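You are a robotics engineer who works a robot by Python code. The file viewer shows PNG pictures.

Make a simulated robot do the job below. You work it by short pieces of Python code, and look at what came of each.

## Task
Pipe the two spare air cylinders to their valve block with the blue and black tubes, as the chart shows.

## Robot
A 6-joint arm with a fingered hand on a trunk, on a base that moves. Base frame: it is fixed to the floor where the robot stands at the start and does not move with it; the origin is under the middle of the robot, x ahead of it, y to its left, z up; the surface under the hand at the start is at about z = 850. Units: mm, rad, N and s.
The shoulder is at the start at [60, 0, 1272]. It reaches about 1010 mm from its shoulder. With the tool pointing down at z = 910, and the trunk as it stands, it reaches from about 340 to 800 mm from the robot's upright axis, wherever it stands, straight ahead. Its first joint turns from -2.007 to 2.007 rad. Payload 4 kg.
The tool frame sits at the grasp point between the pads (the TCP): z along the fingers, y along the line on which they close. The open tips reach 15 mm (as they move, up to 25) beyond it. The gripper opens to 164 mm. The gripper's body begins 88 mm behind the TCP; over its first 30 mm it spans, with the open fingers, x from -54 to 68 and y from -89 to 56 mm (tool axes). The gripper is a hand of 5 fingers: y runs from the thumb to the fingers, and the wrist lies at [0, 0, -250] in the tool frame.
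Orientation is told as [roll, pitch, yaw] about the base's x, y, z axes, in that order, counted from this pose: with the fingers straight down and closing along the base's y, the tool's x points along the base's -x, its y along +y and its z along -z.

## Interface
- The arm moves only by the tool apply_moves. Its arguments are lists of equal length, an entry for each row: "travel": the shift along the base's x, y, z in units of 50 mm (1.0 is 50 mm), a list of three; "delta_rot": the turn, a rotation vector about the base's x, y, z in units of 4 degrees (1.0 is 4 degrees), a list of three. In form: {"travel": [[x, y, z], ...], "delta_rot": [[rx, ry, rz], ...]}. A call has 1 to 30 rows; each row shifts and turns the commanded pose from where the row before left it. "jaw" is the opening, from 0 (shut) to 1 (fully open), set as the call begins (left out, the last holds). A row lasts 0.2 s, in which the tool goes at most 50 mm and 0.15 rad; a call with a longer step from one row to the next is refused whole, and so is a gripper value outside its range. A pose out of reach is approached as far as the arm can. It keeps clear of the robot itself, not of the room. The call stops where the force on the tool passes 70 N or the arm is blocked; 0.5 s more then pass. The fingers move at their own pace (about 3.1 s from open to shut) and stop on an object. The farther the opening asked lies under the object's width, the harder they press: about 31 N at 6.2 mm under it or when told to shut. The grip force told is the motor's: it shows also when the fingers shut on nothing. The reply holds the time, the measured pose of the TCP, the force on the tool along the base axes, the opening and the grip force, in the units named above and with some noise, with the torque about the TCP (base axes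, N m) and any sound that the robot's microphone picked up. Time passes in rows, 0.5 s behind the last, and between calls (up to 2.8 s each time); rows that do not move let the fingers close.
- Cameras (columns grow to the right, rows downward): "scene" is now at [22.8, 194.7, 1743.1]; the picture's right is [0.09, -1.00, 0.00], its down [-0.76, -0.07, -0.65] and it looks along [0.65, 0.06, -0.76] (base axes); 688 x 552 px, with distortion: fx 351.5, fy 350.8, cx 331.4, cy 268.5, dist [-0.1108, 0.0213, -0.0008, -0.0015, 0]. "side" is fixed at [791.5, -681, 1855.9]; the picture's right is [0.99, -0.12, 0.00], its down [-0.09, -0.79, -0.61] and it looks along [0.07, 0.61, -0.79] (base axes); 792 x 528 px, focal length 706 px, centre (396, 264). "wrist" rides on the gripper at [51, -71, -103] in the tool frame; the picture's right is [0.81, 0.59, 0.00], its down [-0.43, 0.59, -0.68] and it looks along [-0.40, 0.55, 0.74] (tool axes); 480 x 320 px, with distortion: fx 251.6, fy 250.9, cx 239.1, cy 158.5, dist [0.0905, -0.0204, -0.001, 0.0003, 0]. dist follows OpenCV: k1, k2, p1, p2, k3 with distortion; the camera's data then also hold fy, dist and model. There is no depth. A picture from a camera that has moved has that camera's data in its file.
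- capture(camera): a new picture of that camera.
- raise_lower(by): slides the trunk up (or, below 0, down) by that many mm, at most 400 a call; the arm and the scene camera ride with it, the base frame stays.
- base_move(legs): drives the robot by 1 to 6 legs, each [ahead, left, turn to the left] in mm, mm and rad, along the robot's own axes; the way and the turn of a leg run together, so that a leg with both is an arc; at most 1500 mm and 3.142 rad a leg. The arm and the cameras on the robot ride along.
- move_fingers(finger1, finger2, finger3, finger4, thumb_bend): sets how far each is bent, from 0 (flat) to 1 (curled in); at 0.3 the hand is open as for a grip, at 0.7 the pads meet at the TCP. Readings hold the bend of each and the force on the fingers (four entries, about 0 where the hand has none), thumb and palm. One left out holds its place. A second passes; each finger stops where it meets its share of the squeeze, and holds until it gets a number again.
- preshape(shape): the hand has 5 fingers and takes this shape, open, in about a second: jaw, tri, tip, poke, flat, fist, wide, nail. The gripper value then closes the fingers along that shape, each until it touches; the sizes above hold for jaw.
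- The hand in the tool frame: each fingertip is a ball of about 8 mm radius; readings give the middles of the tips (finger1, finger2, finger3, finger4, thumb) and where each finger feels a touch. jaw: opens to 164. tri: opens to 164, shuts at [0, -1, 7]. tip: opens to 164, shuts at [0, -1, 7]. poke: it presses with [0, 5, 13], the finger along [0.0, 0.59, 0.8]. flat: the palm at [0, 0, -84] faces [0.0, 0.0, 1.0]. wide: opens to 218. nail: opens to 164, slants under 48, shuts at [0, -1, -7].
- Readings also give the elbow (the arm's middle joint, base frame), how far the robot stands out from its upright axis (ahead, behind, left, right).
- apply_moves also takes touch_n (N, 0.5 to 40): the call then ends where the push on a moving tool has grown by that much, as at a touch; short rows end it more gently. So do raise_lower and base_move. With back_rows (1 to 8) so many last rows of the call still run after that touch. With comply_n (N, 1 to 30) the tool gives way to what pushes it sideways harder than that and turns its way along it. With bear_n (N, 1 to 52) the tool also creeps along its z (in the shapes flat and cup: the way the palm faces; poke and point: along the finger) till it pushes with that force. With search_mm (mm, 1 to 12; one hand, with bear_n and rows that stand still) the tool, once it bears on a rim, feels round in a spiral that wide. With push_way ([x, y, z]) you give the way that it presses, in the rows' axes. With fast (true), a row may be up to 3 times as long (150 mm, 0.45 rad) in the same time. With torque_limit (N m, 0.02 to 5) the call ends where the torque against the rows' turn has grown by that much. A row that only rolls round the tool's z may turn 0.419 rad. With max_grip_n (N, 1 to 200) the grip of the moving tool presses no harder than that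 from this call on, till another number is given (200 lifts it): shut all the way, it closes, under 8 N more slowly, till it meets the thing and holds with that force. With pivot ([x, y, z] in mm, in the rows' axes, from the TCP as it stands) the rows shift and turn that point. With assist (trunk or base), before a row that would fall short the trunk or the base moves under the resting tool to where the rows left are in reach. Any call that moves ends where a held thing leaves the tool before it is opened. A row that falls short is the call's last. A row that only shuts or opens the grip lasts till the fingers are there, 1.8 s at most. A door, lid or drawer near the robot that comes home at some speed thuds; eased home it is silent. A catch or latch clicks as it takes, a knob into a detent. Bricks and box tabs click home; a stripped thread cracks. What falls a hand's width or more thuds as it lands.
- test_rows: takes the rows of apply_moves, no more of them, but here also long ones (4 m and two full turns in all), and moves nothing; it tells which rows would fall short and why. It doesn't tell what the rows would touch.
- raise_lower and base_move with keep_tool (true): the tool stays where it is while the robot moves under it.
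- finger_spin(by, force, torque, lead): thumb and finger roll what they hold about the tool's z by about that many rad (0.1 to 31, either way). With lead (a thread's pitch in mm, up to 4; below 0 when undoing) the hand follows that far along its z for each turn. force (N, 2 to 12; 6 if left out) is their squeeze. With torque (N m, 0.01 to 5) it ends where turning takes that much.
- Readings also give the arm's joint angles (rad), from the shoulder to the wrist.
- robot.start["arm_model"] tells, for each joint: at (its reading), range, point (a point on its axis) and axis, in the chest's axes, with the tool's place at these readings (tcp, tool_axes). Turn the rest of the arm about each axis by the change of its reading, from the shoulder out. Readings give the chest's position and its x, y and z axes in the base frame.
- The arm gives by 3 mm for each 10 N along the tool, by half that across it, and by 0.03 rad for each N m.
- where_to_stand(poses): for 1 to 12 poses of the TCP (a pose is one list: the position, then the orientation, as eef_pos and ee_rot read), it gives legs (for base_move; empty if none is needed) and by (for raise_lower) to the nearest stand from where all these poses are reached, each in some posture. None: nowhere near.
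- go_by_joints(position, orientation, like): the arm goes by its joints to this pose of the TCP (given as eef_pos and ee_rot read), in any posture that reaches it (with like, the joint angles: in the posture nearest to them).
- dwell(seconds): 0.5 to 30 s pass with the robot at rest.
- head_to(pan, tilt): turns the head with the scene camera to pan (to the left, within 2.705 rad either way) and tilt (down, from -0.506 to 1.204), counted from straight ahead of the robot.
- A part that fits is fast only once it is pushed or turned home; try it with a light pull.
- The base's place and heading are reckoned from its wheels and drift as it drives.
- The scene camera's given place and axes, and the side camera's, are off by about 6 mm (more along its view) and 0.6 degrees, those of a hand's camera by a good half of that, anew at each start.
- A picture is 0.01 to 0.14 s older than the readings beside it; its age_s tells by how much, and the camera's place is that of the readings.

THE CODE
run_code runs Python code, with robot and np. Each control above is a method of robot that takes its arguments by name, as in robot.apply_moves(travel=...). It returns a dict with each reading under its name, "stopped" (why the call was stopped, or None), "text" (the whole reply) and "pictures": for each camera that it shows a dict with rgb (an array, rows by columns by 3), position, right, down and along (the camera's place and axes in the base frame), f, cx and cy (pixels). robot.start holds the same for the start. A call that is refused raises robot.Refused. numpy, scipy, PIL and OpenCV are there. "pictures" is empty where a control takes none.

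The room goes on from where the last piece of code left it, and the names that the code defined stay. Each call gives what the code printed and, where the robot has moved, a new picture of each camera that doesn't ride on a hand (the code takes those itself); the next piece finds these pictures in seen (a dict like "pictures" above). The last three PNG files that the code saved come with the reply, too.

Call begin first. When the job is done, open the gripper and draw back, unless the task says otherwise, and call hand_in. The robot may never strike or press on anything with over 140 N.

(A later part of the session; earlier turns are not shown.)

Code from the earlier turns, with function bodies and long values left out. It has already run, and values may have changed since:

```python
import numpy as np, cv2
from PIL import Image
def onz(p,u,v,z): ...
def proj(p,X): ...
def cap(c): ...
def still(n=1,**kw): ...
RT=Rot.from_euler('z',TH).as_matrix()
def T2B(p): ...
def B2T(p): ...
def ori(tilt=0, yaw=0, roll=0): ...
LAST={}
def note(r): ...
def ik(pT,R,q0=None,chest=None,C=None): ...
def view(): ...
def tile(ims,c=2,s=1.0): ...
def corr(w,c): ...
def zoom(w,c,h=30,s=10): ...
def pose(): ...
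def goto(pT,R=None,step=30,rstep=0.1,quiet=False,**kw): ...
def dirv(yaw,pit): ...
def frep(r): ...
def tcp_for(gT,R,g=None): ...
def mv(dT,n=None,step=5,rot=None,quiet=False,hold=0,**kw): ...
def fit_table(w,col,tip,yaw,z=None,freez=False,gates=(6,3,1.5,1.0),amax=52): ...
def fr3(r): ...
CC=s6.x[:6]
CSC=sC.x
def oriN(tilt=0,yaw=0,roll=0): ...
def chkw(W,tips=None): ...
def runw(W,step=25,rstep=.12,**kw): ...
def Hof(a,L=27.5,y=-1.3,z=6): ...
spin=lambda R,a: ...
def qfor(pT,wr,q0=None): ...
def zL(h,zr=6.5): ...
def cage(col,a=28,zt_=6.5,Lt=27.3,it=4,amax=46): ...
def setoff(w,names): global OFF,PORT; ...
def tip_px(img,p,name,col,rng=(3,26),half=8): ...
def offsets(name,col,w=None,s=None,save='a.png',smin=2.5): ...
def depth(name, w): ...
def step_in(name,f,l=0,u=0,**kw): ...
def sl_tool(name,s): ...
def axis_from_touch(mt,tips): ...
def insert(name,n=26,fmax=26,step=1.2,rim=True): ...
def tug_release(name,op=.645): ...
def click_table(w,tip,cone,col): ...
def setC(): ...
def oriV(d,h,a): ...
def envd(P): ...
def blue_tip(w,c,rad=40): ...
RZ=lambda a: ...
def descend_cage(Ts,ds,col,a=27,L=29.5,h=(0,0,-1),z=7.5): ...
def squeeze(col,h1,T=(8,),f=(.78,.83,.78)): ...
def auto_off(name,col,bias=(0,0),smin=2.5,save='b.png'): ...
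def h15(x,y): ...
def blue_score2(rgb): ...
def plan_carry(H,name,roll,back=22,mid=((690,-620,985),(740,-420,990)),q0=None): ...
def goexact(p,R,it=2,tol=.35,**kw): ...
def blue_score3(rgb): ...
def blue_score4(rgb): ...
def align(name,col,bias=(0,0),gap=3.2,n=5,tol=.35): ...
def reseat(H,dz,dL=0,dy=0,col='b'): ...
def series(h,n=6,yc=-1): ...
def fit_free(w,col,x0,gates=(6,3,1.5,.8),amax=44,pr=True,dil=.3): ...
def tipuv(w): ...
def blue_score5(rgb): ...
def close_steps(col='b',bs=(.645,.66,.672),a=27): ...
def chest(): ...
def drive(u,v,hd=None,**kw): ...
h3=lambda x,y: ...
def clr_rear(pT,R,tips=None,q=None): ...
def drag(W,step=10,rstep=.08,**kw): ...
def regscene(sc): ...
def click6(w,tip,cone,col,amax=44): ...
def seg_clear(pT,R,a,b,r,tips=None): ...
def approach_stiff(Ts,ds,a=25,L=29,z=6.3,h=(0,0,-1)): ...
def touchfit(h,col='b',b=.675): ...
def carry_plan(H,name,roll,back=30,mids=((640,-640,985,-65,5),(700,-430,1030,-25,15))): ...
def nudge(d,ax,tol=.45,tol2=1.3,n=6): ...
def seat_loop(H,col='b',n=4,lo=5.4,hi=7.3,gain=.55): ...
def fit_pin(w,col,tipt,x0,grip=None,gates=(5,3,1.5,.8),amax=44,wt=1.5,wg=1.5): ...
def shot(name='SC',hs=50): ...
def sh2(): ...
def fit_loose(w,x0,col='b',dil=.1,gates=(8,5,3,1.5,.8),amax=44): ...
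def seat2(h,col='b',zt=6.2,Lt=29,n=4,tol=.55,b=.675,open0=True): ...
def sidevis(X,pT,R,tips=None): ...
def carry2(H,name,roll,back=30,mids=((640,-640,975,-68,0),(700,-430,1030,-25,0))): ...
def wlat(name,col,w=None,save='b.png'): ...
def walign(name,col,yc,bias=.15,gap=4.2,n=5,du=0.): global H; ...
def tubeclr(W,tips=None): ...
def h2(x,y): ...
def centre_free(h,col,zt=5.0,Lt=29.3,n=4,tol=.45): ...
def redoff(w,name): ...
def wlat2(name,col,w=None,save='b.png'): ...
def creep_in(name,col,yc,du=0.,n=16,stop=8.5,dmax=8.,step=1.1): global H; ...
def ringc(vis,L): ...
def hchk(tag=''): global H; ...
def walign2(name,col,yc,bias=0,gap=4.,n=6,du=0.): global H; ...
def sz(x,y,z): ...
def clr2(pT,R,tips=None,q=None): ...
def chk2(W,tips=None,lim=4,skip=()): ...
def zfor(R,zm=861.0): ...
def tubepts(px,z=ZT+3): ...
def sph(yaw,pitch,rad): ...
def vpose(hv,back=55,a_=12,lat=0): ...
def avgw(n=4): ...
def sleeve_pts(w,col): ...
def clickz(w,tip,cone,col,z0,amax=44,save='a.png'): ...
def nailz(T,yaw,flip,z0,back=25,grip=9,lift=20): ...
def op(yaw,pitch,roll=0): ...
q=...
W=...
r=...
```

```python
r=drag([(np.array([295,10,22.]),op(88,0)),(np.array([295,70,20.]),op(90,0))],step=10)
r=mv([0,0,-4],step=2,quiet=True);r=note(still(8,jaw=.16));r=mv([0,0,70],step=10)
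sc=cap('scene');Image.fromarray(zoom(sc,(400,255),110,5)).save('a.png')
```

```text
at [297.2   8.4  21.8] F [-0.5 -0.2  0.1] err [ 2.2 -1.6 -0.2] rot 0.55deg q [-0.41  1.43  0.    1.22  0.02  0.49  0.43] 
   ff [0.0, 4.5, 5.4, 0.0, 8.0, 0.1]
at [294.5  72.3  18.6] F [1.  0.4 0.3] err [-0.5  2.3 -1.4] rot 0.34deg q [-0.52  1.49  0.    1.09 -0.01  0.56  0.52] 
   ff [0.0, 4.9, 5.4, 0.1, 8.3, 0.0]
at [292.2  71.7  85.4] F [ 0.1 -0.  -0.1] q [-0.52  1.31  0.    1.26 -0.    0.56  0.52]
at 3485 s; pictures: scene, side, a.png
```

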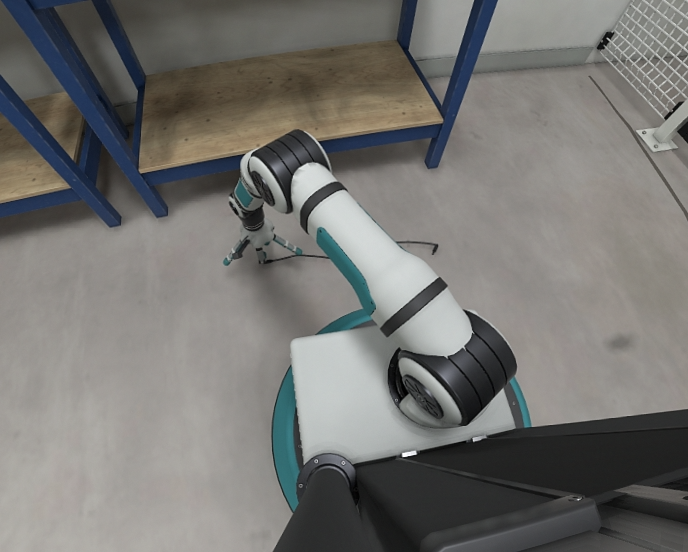

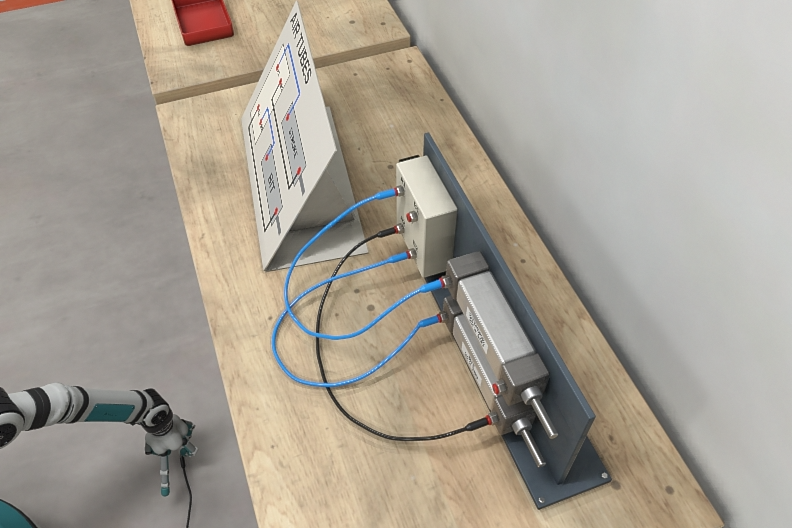

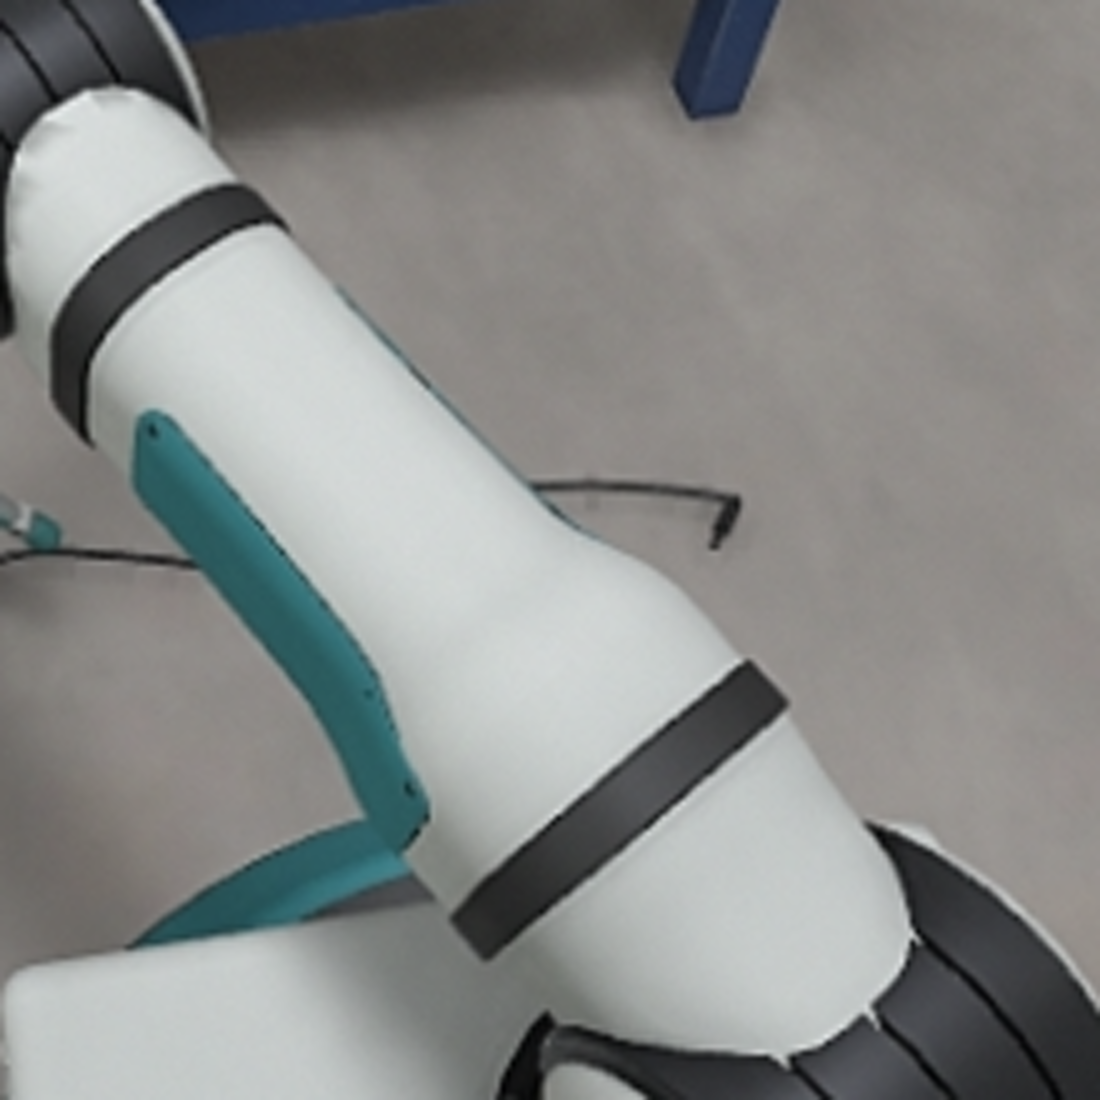

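```python
ps=corr(sc,CSC);a=B2T(onz(ps,433,254.5,6));b=B2T(onz(ps,437,244.5,6));yl=np.degrees(np.arctan2(*(a-b)[[1,0]]))%360;print(a,b,yl)
g=(a+b)/2;R=oriN(0,yl,0)
ph=tcp_for([g[0],g[1],0],R,np.array([0,0,0]))*[1,1,0]+[0,0,110]+B2T(R@np.array([-22,12,0]))*[1,1,0]
W=[(np.array([300,-100,150.]),oriN(0,110,0)),(np.array([280,-330,150.]),oriN(0,(110+yl)/2,0)),(ph,R)]
if chkw(W): r=runw(W,step=30,rstep=.12)
w=view();Image.fromarray(cv2.resize(w['rgb'],None,fx=2,fy=2,interpolation=cv2.INTER_CUBIC)).save('b.png')
print(proj(corr(w,CC),np.array([T2B(a),T2B(b)]))*2)
```

```text
[ 218.84 -492.68    6.  ] [ 254.94 -518.61    6.  ] 144.303540003621
way {'table': 358, 'panel': 676, 'fit': 691, 'chart': 484, 'wall': 822} ikerr 0.0 margin 0.86 min|q5| 0.42 qend [ 0.52  1.19  0.    1.44  0.    0.5  -1.47]
at [ 264.1 -510.1  110.5] F [-1.  -0.3 -0.5] err [ 2.4 -1.3  0.5] rot 0.30deg q [ 0.52  1.19  0.    1.43  0.    0.52 -1.47] 
[[571.03  35.72]
 [471.21 112.09]]
at 3491 s; pictures: scene, side, b.png
```

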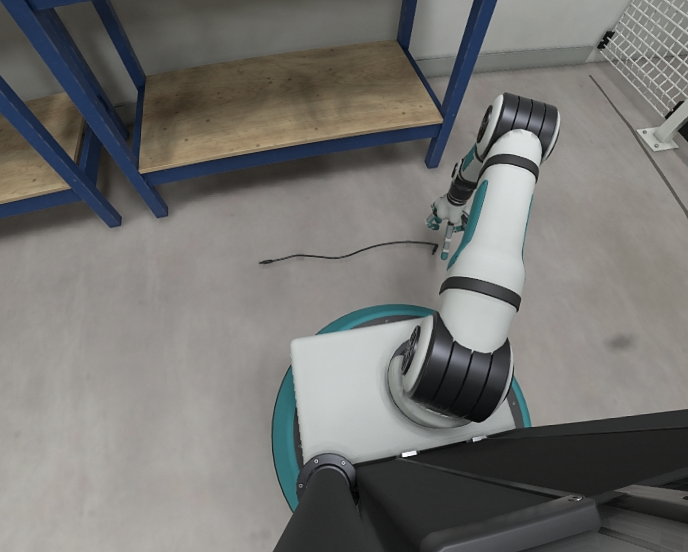

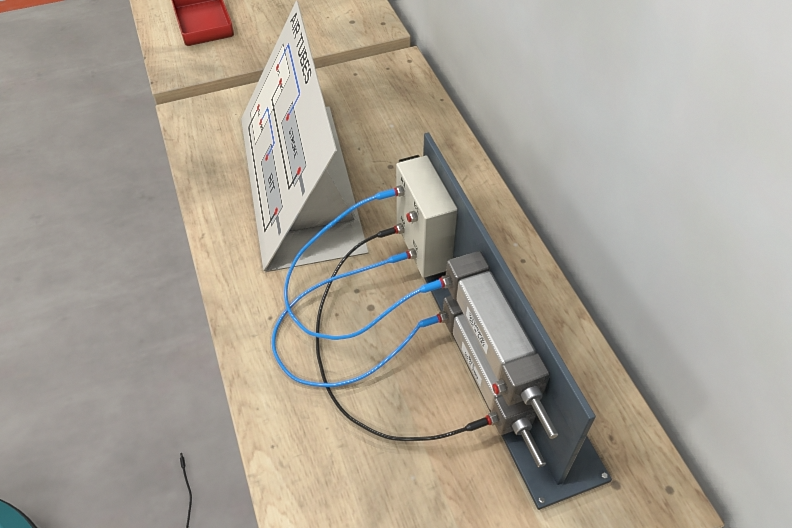

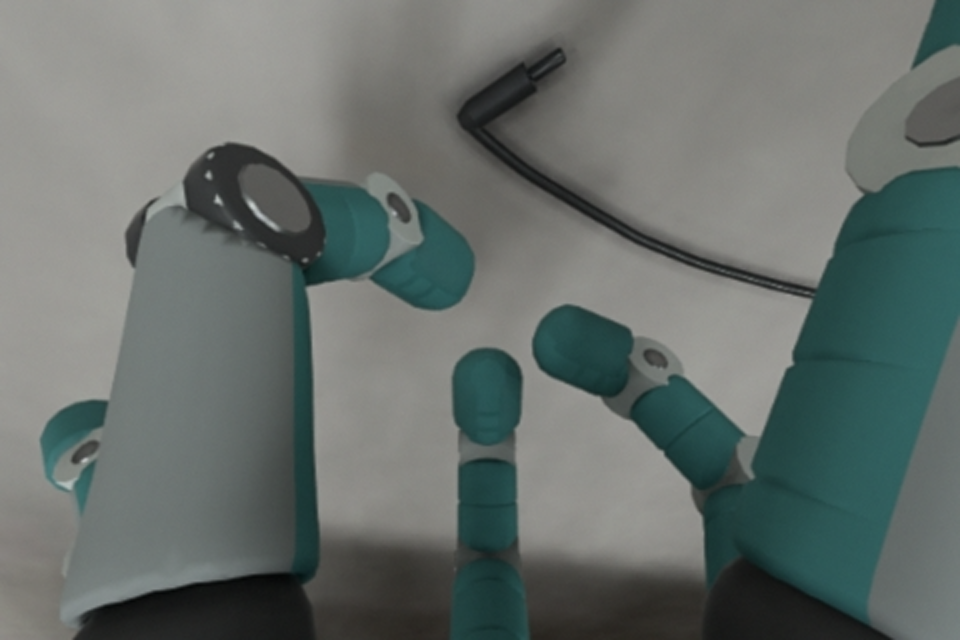

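```python
T,yw=clickz(w,(561,54),(462,121),'g',0,amax=38);yw%=360
p=corr(w,CC);tp=[B2T(onz(p,*h2(*x),3)) for x in [(480,137),(540,180),(640,240),(810,293)]];print(np.round(tp),np.degrees(np.arctan2(*(tp[1]-tp[0])[[1,0]])))
g=T-dirv(yw,0)*25;hy=yw+22;R=ori(0,hy)
r=note(still(6,jaw=.25));frep(r)
c=tcp_for([g[0],g[1],0],R,np.array([0,-1.5,0]))
W=[(np.array([255,-510,100.]),oriN(0,y_,0)) for y_ in (100,50,10)]+[(np.array([c[0],c[1],35]),R)]
if chkw(W): r=runw(W,step=20,rstep=.13)
w=view();Image.fromarray(cv2.resize(w['rgb'],None,fx=2,fy=2,interpolation=cv2.INTER_CUBIC)).save('b.png')
print('tube in tool',[((RT.T@R).T@(t-c)).round(0) for t in tp+[T,T-dirv(yw,0)*46]])
```

```text
[ 225.1 -493.8    6. ] 141.2 43.8
sleeve tip [ 224.8 -493.2    6. ] yaw 141.2 n 138 rms 0.19
[[ 264. -512.    3.]
 [ 274. -480.    3.]
 [ 289. -422.    3.]
 [ 292. -321.    3.]] 72.40321397574581
bend [0.0, 0.65, 0.65, 0.0, 0.54] tips [[112.6, -37.0, -11.0], [16.2, 22.9, -7.3], [-15.3, 23.6, -8.7], [-112.4, -37.1, -12.2], [0.3, -28.3, -6.8]] ff [0.1, 0.0, 0.0, 0.0, 0.1, 0.1] grip 0.1 open 40.4
way {'table': 417, 'panel': 741, 'fit': 753, 'chart': 652, 'wall': 817} ikerr 0.0 margin 0.90 min|q5| 0.43 qend [ 0.53  1.36  0.    1.35 -0.    0.43  1.33]
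at [ 242.6 -508.4   36.5] F [-0.8  0.2 -1. ] err [-1.3  1.9  1.5] rot 0.42deg q [0.54 1.36 0.   1.36 0.01 0.43 1.31] 
tube in tool [array([20., -4., -3.]), array([ 20., -37.,  -3.]), array([ 17., -98.,  -3.]), array([  -9., -195.,   -3.]), array([-23., -11.,  -6.]), array([19.,  6., -6.])]
at 3498 s; pictures: scene, side, a.png, b.png
```

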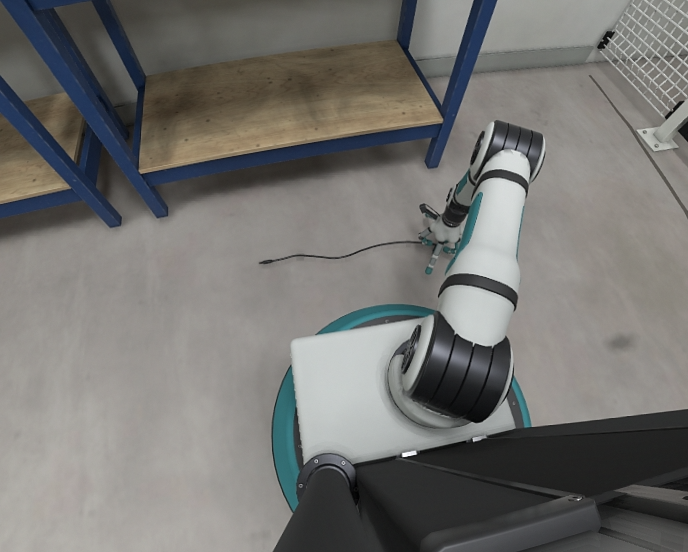

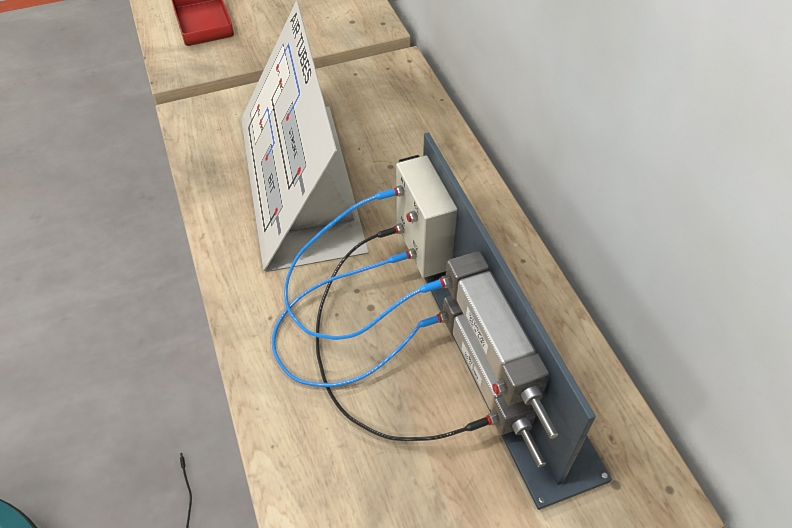

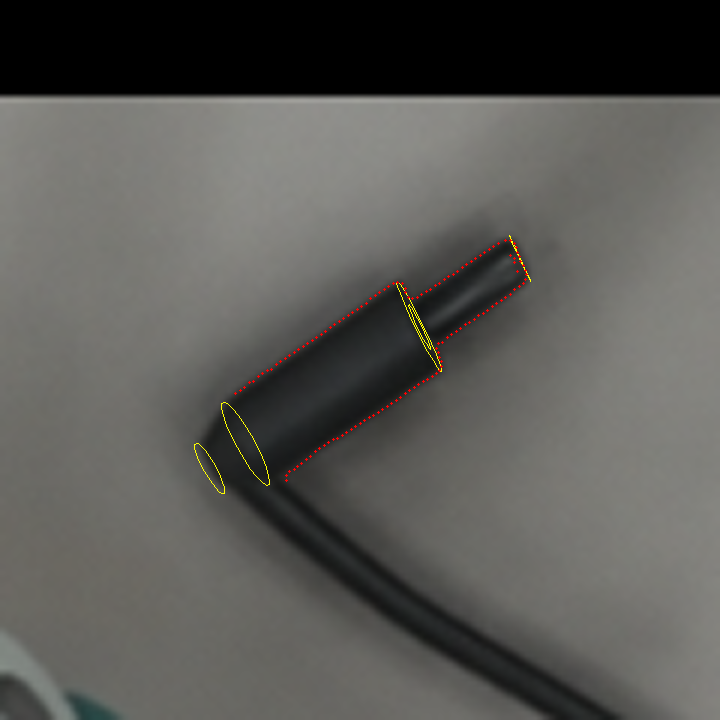

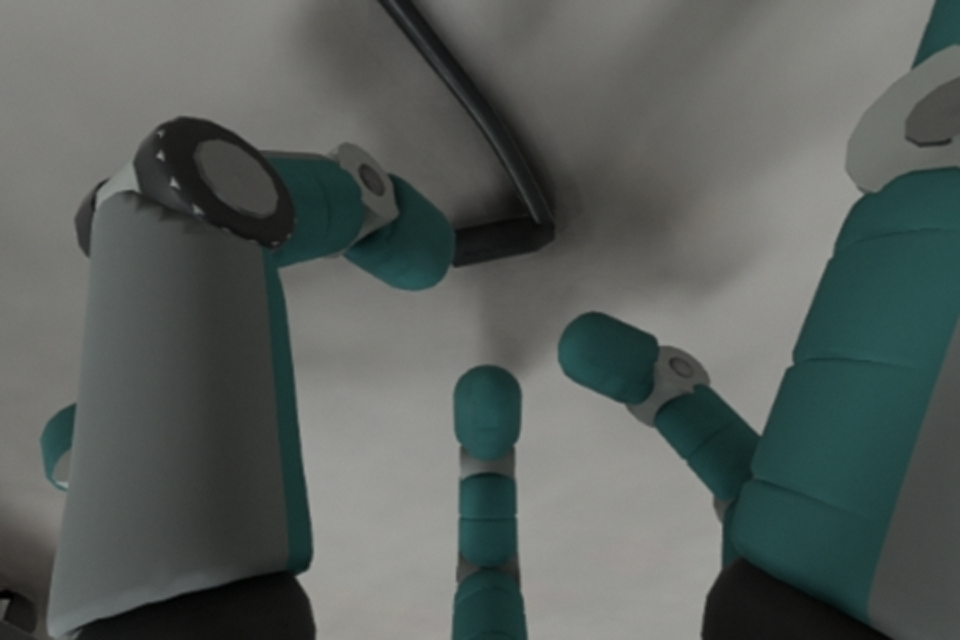

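```python
r=nailz(g+dirv(hy,0)*25,hy,False,0,back=25,grip=7)
ims=[cap('wrist')]
if r['finger forces'][4]>1.5:
    hg=np.array([262,-524,20.])
    W=[(hg+dirv(y_,0)*22,ori(0,y_)) for y_ in (195,225,255,270)]
    if chkw(W): r=drag(W,step=8,rstep=.08)
    ims.append(cap('wrist'))
    r=mv([0,0,-4],step=2,quiet=True);r=note(still(8,jaw=.16));r=mv([0,0,50],step=10)
w=view();ims.append(w);tile(ims,2,1.5).save('b.png')
```

```text
at [ 244.5 -511.8   23.1] F [-0.3 -0.1  0.2] err [ 0.6 -1.5  1.1] rot 0.35deg q [ 0.54  1.39  0.    1.33 -0.    0.42  1.32] 
at [ 245.7 -509.6    0.8] F [-1.   0.6  0.7] q [0.54 1.45 0.   1.26 0.   0.42 1.32] STOP stopped in row 14: the force on the tool changed by as much as was asked; the commanded pose now lies on the row's line, as far along as the tool got
open 11.8 grip 4.8 tips [[7.9, 11.2, -7.4], [-6.7, 9.8, -8.4], [-0.1, -13.3, -8.3]] ff [1.1, 2.8, 1.9, 1.8, 3.9, 0.0] F [-0.1 -0.4  3.1] ['touch: [[106.9, -34.7, -0.2], [5.6, 6.6, -7.9], [-5.1, 5.1, -7.2], [-108.3, -34.9, 0.1], [-1.3, -7.8, -6.1]]']
[ 245.75 -509.61    0.53]
at [ 246.4 -510.2   19.1] F [-0.1  0.2  0.2] q [ 0.54  1.4   0.    1.31 -0.    0.42  1.32] 
open 11.2 grip 6.9 tips [[8.6, 10.5, -8.4], [-7.7, 8.8, -8.0], [-0.1, -13.3, -8.3]] ff [0.1, 3.5, 3.2, 0.0, 5.3, 0.0] F [-0.1  0.2  0.2] ['touch: [-, [6.4, 6.2, -7.0], [-5.1, 4.3, -7.5], -, [-0.7, -7.4, -6.3]]']
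way {'table': 453, 'panel': 787, 'fit': 794, 'chart': 675, 'wall': 840} ikerr 0.0 margin 0.89 min|q5| 0.43 qend [ 0.57  1.46  0.    1.15 -0.    0.52 -0.57]
at [ 240.4 -531.3   19.2] F [0.2 0.9 0.4] err [-0.4 -1.6 -0.8] rot 0.17deg q [0.57 1.41 0.   1.28 0.   0.45 0.73] 
   ff [0.0, 3.3, 3.1, 0.1, 5.3, 0.0]
at [ 246.1 -538.2   20.8] F [ 0.4 -0.5  0. ] err [-0.4  1.3  0.8] rot 0.26deg q [ 0.58  1.43  0.    1.24 -0.    0.47  0.21] 
   ff [0.1, 3.3, 3.0, 0.0, 5.7, 0.0]
at [ 256.4 -545.2   19.1] F [ 0.3 -0.7  0.2] err [ 0.1  0.1 -0.9] rot 0.30deg q [ 0.58  1.45  0.    1.18  0.01  0.5  -0.33] 
   ff [0.0, 3.8, 3.9, 0.0, 6.0, 0.0]
at [ 261.4 -546.9   19.7] F [-0.6  0.5 -0.7] err [-0.6 -0.9 -0.3] rot 0.28deg q [ 0.57  1.46  0.    1.16 -0.01  0.52 -0.57] 
   ff [0.0, 3.8, 3.9, 0.1, 6.2, 0.0]
at [ 263.1 -547.8   66.6] F [-0.5  1.  -0.2] q [ 0.57  1.34  0.    1.27 -0.01  0.53 -0.57]
at 3520 s; pictures: scene, side, a.png, b.png
```

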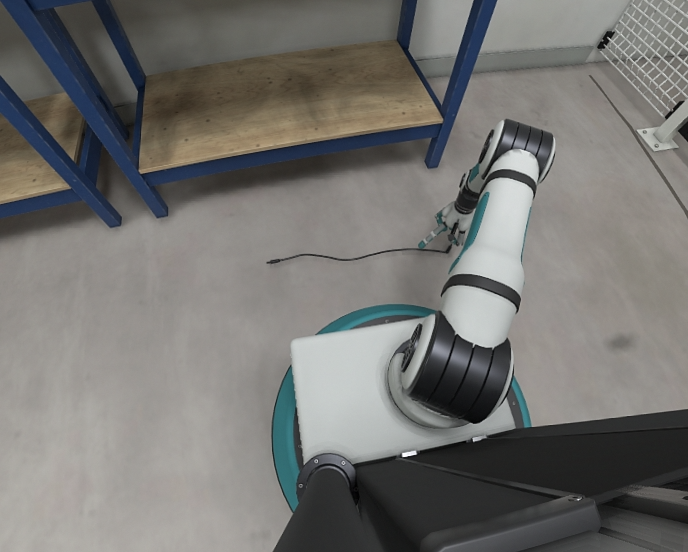

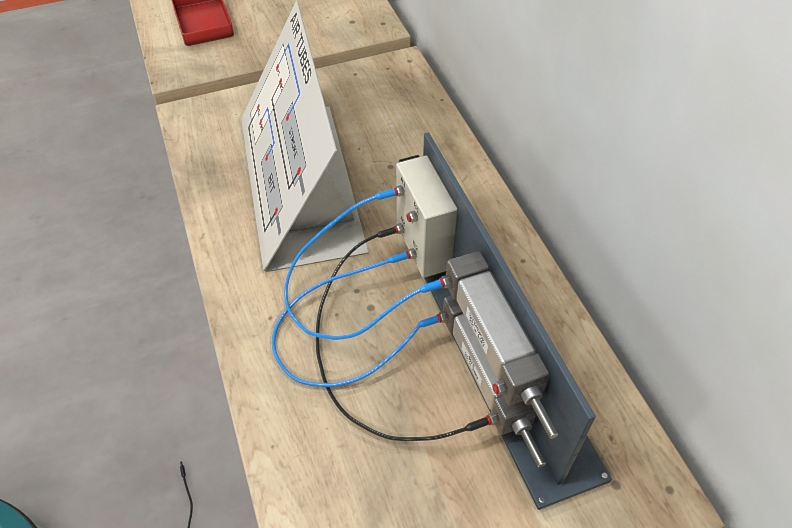

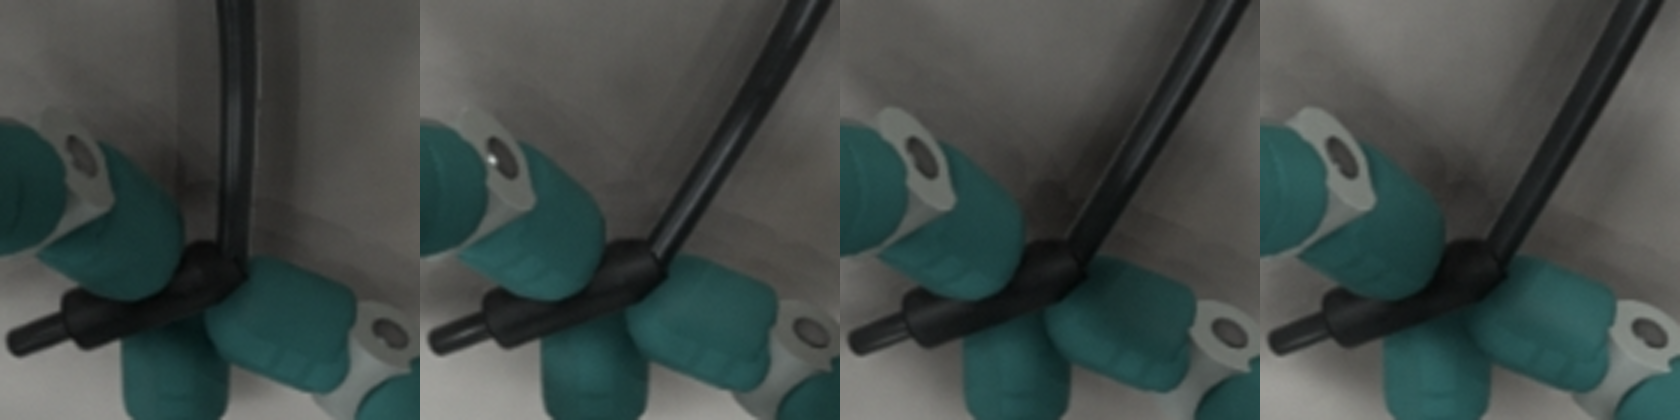

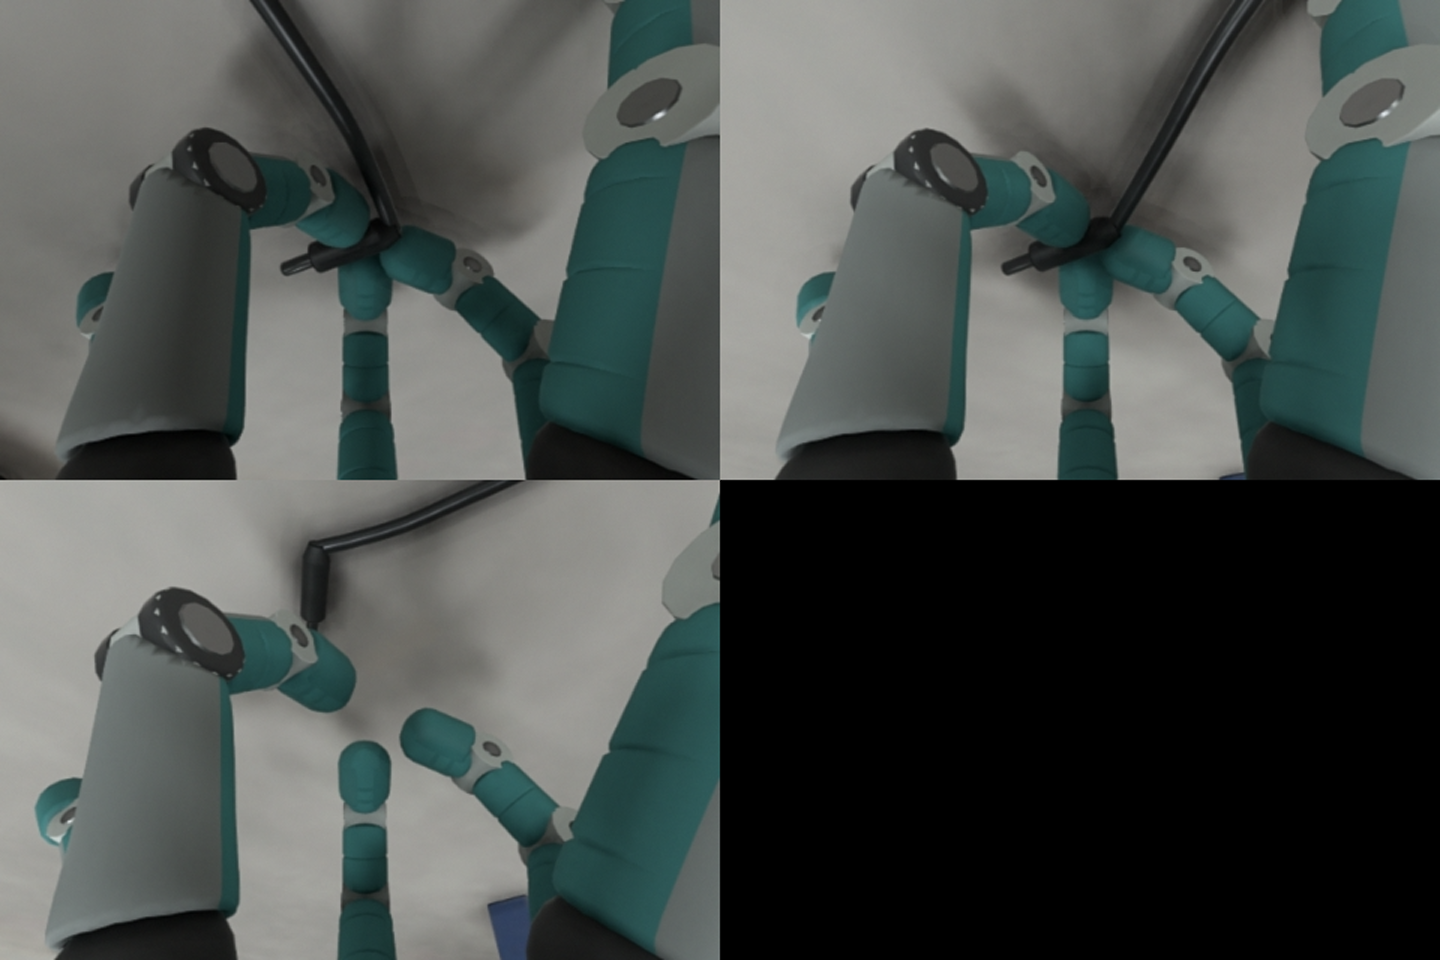

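```python
p=corr(w,CC);h15b=lambda x,y:h15(x,y-480)
a=B2T(onz(p,*h15b(313,628),6));b=B2T(onz(p,*h15b(316,545),6));yl=np.degrees(np.arctan2(*(a-b)[[1,0]]));a=b+dirv(yl,0)*46;print(a,b,yl)
g=(a+b)/2;R=oriN(0,yl,0)
ph=np.array([g[0],g[1],100.])+B2T(R@np.array([-22,12,0]))*[1,1,0]
W=[(np.array([265,-540,100.]),oriN(0,(90+yl)/2,0)),(ph,R)]
if chkw(W): r=runw(W,step=20,rstep=.13)
w=view();Image.fromarray(cv2.resize(w['rgb'],None,fx=2,fy=2,interpolation=cv2.INTER_CUBIC)).save('b.png')
uv=proj(corr(w,CC),np.array([T2B(a),T2B(b)]))*2;print(uv)
T,yw,im=fit_table(w,'g',a,yl,z=6,amax=38,gates=(6,4,2,1));Image.fromarray(im).save('a.png')
```

```text
[ 256.78 -574.38    6.  ] [ 223.07 -543.09    6.  ] -42.86248179721474
way {'table': 426, 'panel': 746, 'fit': 760, 'chart': 668, 'wall': 822} ikerr 0.0 margin 0.87 min|q5| 0.46 qend [ 0.62  1.19  0.    1.49 -0.    0.46  1.69]
at [ 214.1 -550.7   98.7] F [0.1 0.4 0.7] err [-1.6  1.9 -1.3] rot 0.34deg q [0.63 1.19 0.   1.49 0.   0.46 1.68] 
[[582.6   40.58]
 [473.06 122.59]]
sleeve tip [ 255.3 -577.8    6. ] yaw -50.8 n 77 rms 0.40
at 3524 s; pictures: scene, side, b.png, a.png
```

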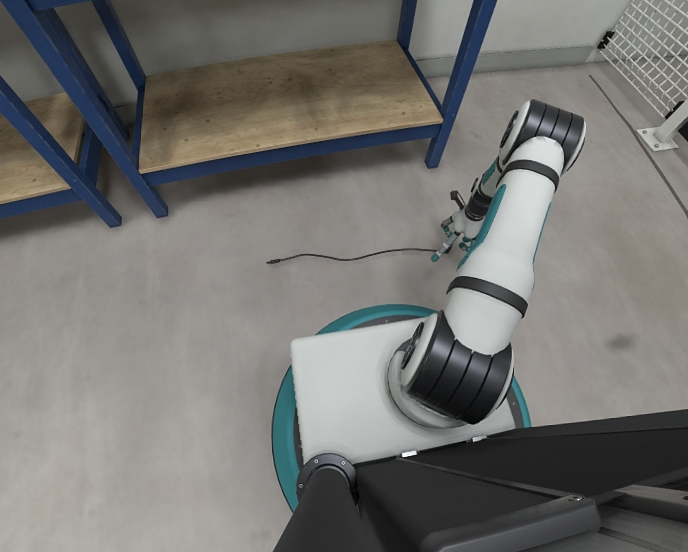

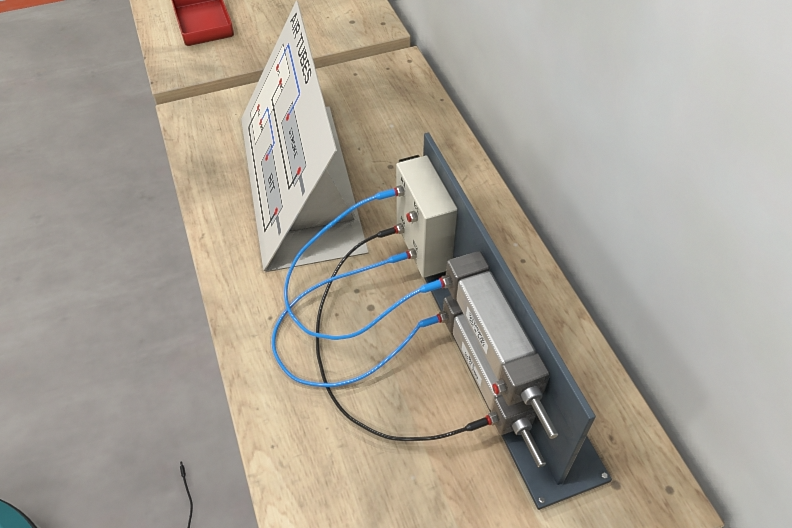

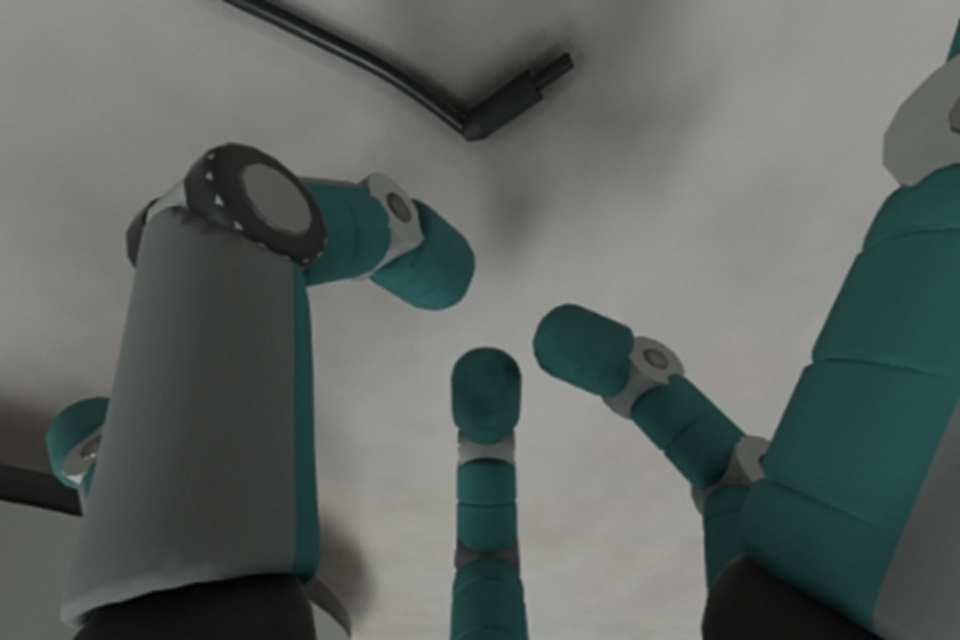

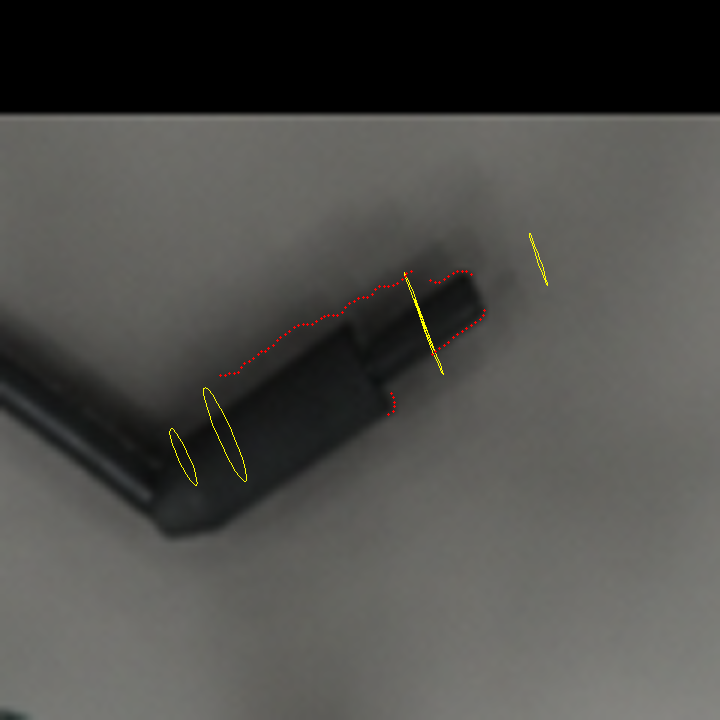

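```python
p=corr(w,CC);a=B2T(onz(p,*h2(570,60),6));b=B2T(onz(p,*h2(466,133),6));yl=np.degrees(np.arctan2(*(a-b)[[1,0]]));print(a,b,yl,np.linalg.norm(a-b))
R=oriN(0,yl,0);g=a-dirv(yl,0)*25
r=goto([g[0],g[1],45],R,step=15,quiet=True)
r=nailz(a,yl,True,0,back=25,grip=10)
w=view();Image.fromarray(cv2.resize(w['rgb'],None,fx=2,fy=2,interpolation=cv2.INTER_CUBIC)).save('b.png')
```

```text
[ 250.5  -571.94    6.  ] [ 218.81 -540.96    6.  ] -44.34828319865705 44.31856497905654
at [ 231.4 -554.5   23.8] F [-0.8 -0.4 -0.6] err [-0.2  1.   1.8] rot 0.23deg q [ 0.61  1.41  0.    1.27 -0.    0.46  1.73] 
at [ 231.  -554.1    1.3] F [-1.2  0.5 -0.5] q [ 0.61  1.48  0.    1.21 -0.    0.46  1.74] STOP stopped in row 15: the force on the tool changed by as much as was asked; the commanded pose now lies on the row's line, as far along as the tool got
open 12.0 grip 5.0 tips [[7.5, 11.7, -8.0], [-8.3, 10.8, -7.7], [-0.2, -12.9, -8.3]] ff [1.8, 2.5, 1.7, 2.5, 3.9, 0.0] F [-0.6  0.6  3.6] ['touch: [[105.3, -35.1, 1.3], [8.3, 4.4, -7.7], [-7.8, 5.0, -7.0], [-107.3, -35.3, 0.9], [-0.1, -6.4, -6.9]]']
[ 230.8  -553.43    1.84]
at [ 230.9 -554.6   19.9] F [-0.5  0.3 -0.7] q [ 0.61  1.42  0.    1.26 -0.    0.46  1.73] 
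open 10.9 grip 9.7 tips [[6.9, 10.5, -7.8], [-8.3, 10.8, -7.7], [0.4, -11.6, -8.1]] ff [0.0, 4.3, 4.1, 0.1, 7.7, 0.0] F [-0.5  0.3 -0.7] ['touch: [-, [6.7, 5.2, -7.0], [-7.5, 4.7, -6.8], -, [-0.1, -7.3, -7.3]]']
at 3536 s; pictures: scene, side, b.png
```

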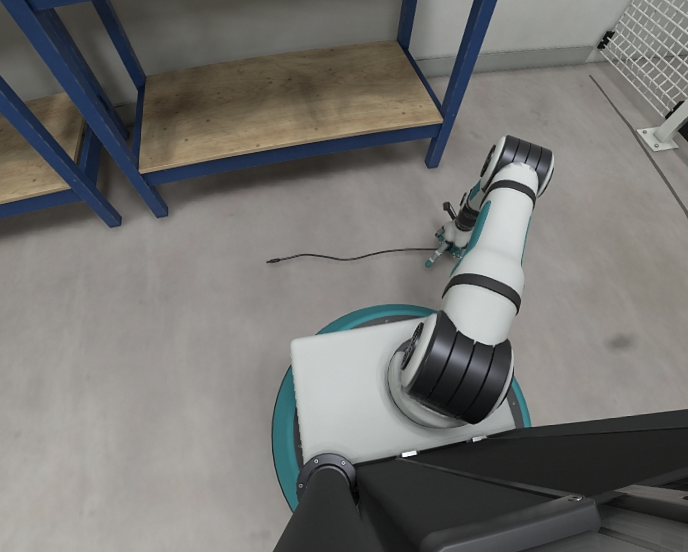

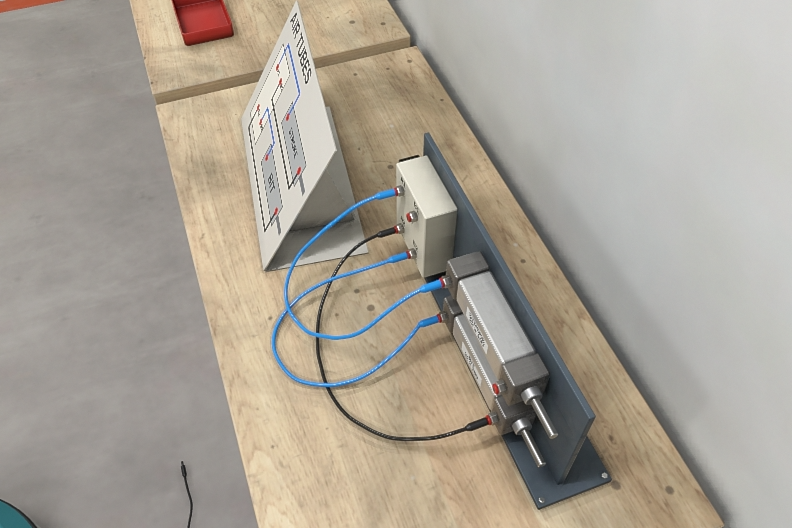

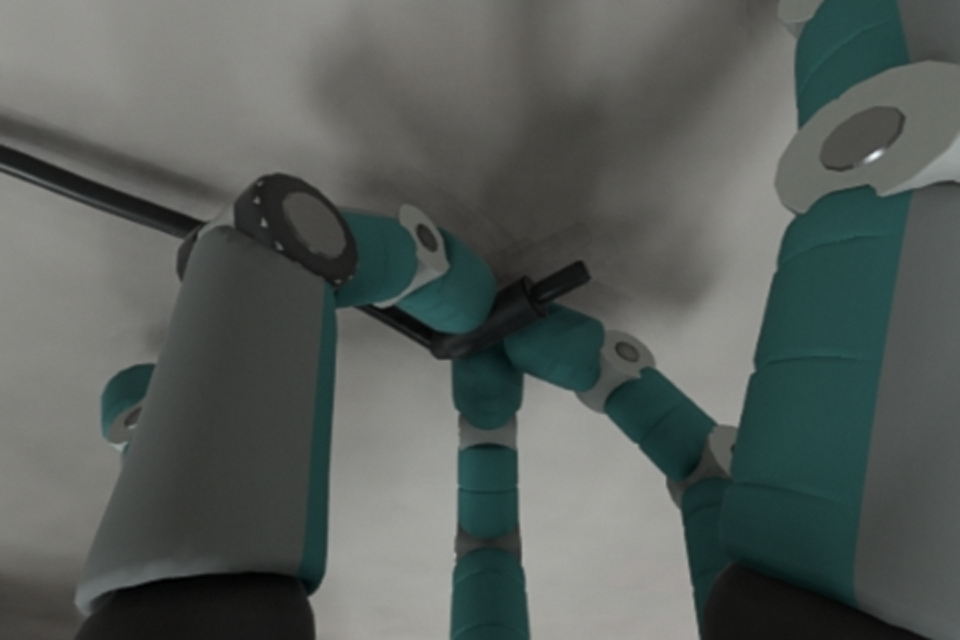

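```python
W=[(np.array([260,-500,150.]),oriN(0,-50,0)),(np.array([280,-420,320.]),oriN(0,-50,0)),(np.array([290,-360,470.]),oriN(0,-40,0))]
if chkw(W):
    r=drag(W,step=14,rstep=.06);fr3(r)
    if r['finger forces'][4]>3:
        r=note(robot.raise_lower(by=260.,touch_n=15));fr3(r);print(r['stopped'])
        if r['finger forces'][4]>3:
            r=note(robot.raise_lower(by=1118-chest()[0][2],touch_n=15));fr3(r);print(r['stopped'],chest(),pose()[0])
r=note(robot.head_to(pan=-.3,tilt=.95))
w=view();Image.fromarray(zoom(w,(255,145),70,5)).save('b.png')
```

```text
way {'table': 209, 'panel': 560, 'fit': 558, 'chart': 450, 'wall': 792} ikerr 0.0 margin 0.42 min|q5| 0.46 qend [ 0.25  0.42  0.    1.72 -0.    1.    2.02]
at [ 262.7 -498.8  149. ] F [ 0.5 -0.  -0.1] err [ 2.7  1.2 -1. ] rot 0.40deg q [ 0.5   1.09  0.    1.53 -0.    0.52  1.94] 
   ff [0.1, 4.8, 4.3, 0.1, 8.5, 0.0]
at [ 279.5 -419.5  322. ] F [ 0.  -0.3  0.5] err [-0.5  0.5  2. ] rot 0.30deg q [0.36 0.68 0.   1.74 0.01 0.72 2.07] 
   ff [0.0, 4.8, 4.3, 0.0, 8.7, 0.0]
at [ 289.1 -360.9  467.5] F [-0.1  0.  -0.2] err [-0.9 -0.9 -2.5] rot 0.09deg q [0.25 0.42 0.   1.73 0.   0.99 2.01] 
   ff [0.1, 4.8, 4.6, 0.0, 9.1, 0.0]
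open 10.2 grip 9.7 tips [[8.0, 10.0, -7.9], [-7.9, 10.0, -7.9], [0.4, -11.6, -8.1]] ff [0.1, 4.8, 4.6, 0.0, 9.1, 0.0] F [-0.1  0.  -0.2] ['touch: [-, [6.8, 4.7, -7.0], [-6.6, 4.8, -7.4], -, [0.4, -6.8, -6.3]]']
open 9.6 grip 9.6 tips [[7.3, 9.9, -7.5], [-7.9, 10.0, -7.9], [0.4, -11.6, -8.1]] ff [0.0, 5.0, 4.8, 0.0, 9.6, 0.0] F [ 0.1 -0.6 -0.5] ['touch: [-, [6.6, 5.2, -7.3], [-6.6, 4.0, -7.4], -, [0.1, -6.1, -6.3]]']
None
open 10.5 grip 10.2 tips [[8.3, 10.7, -8.1], [-7.1, 9.5, -8.3], [0.4, -11.6, -8.1]] ff [0.0, 5.5, 5.2, 0.1, 10.0, 0.1] F [-0.1  0.1 -1.1] ['touch: [-, [7.0, 4.8, -7.3], [-6.6, 4.8, -7.1], -, [0.2, -6.7, -7.7]]']
None (array([-293.7 , -222.98, 1118.8 ]), np.float64(-0.1762080683023352)) [ 288.79 -359.84  986.65]
at 3582 s; pictures: scene, side, a.png, b.png
```

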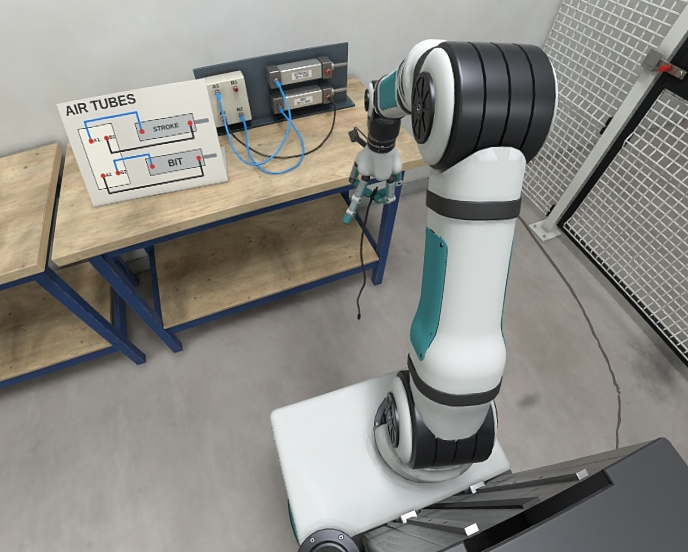

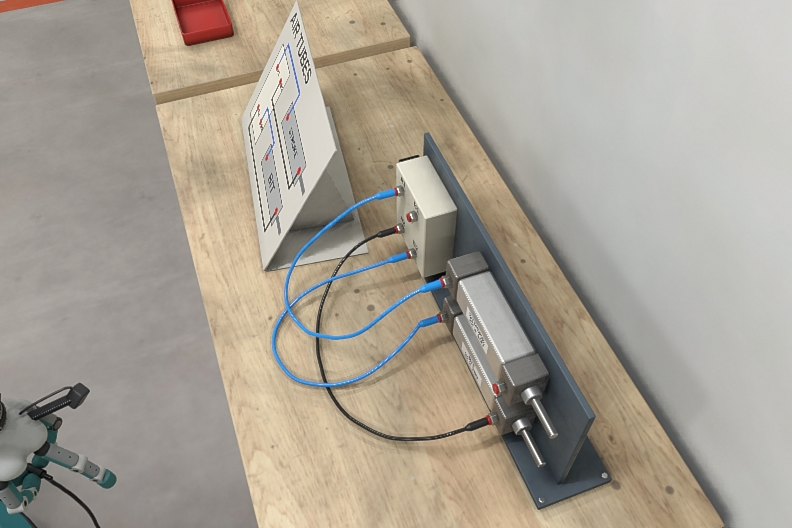

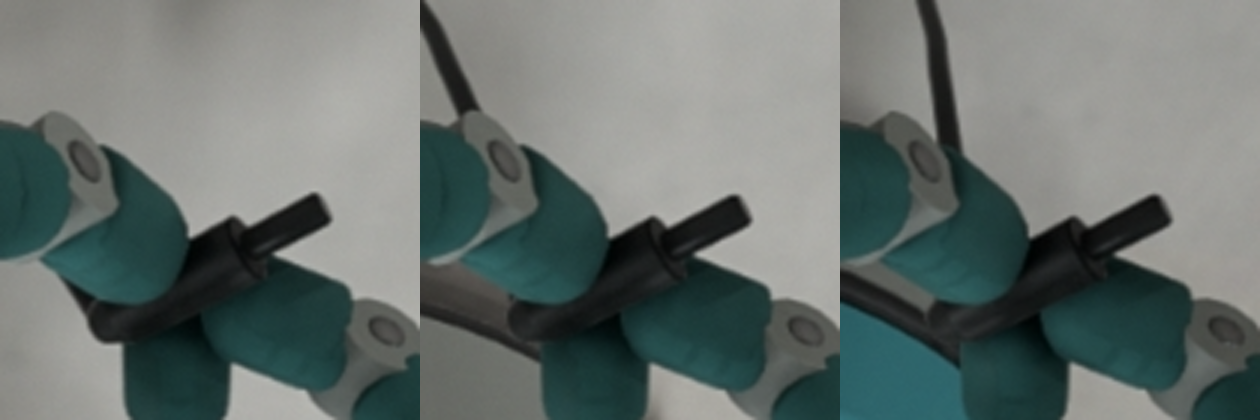

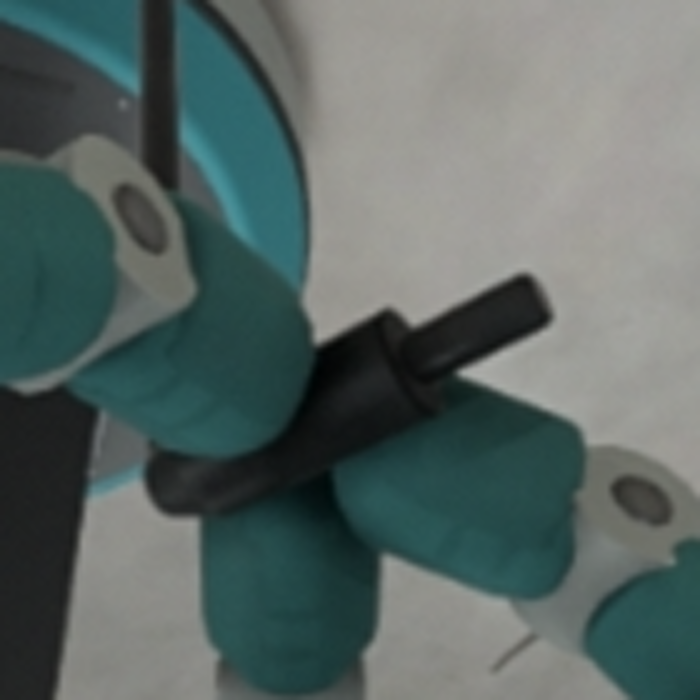

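```python
W=[(np.array([290,-430,990.]),oriN(0,10,0)),(np.array([290,-500,990.]),oriN(0,60,0)),(np.array([290,-555,990.]),oriN(0,100,0))]
if chkw(W):
    r=runw(W,step=14,rstep=.08);fr3(r)
    r=drive(-290,-490,0,touch_n=15)
    r=drive(130,-490,0,touch_n=15);fr3(r);print(pose()[0])
r=note(robot.head_to(pan=-.15,tilt=.85));sc=cap('scene');print(regscene(sc))
w=view();Image.fromarray(cv2.resize(w['rgb'],None,fx=2,fy=2,interpolation=cv2.INTER_CUBIC)).save('b.png')
```

```text
way {'table': 203, 'panel': 501, 'fit': 491, 'chart': 469, 'wall': 798} ikerr 0.0 margin 0.29 min|q5| 1.00 qend [ 0.56  0.63  0.    1.39 -0.    1.12 -0.74]
at [ 291.2 -554.3  992.2] F [-0.1 -0.3 -0.3] err [1.2 0.7 2.2] rot 0.26deg q [ 0.56  0.62  0.    1.39  0.    1.13 -0.74] 
open 10.9 grip 10.4 tips [[8.3, 10.7, -8.1], [-7.8, 9.7, -8.6], [0.4, -11.6, -8.1]] ff [0.1, 5.5, 4.5, 0.0, 9.6, 0.0] F [-0.1 -0.3 -0.3] ['touch: [-, [8.2, 5.1, -7.5], [-7.4, 5.6, -7.3], -, [0.1, -7.2, -8.2]]']
chest [-291. -483. 1117.] hd 0.1 
chest [ 137. -487. 1118.] hd 0.7 
open 10.1 grip 10.2 tips [[8.0, 10.3, -7.9], [-7.5, 10.4, -7.7], [0.4, -11.6, -8.1]] ff [0.1, 5.2, 4.3, 0.0, 9.1, 0.0] F [ 0.3 -0.3  0.1] ['touch: [-, [6.6, 4.9, -7.0], [-7.1, 4.0, -7.3], -, [-0.5, -6.8, -7.3]]']
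[ 725.32 -807.83  992.57]
B1 [-26.6   8.5   0. ] 3.3
SR [-19.1  12.2   0. ] 4.6
{'B1': array([-26.57,   8.54,   0.  ]), 'SR': array([-19.12,  12.2 ,   0.  ])}
at 3609 s; pictures: scene, side, b.png
```

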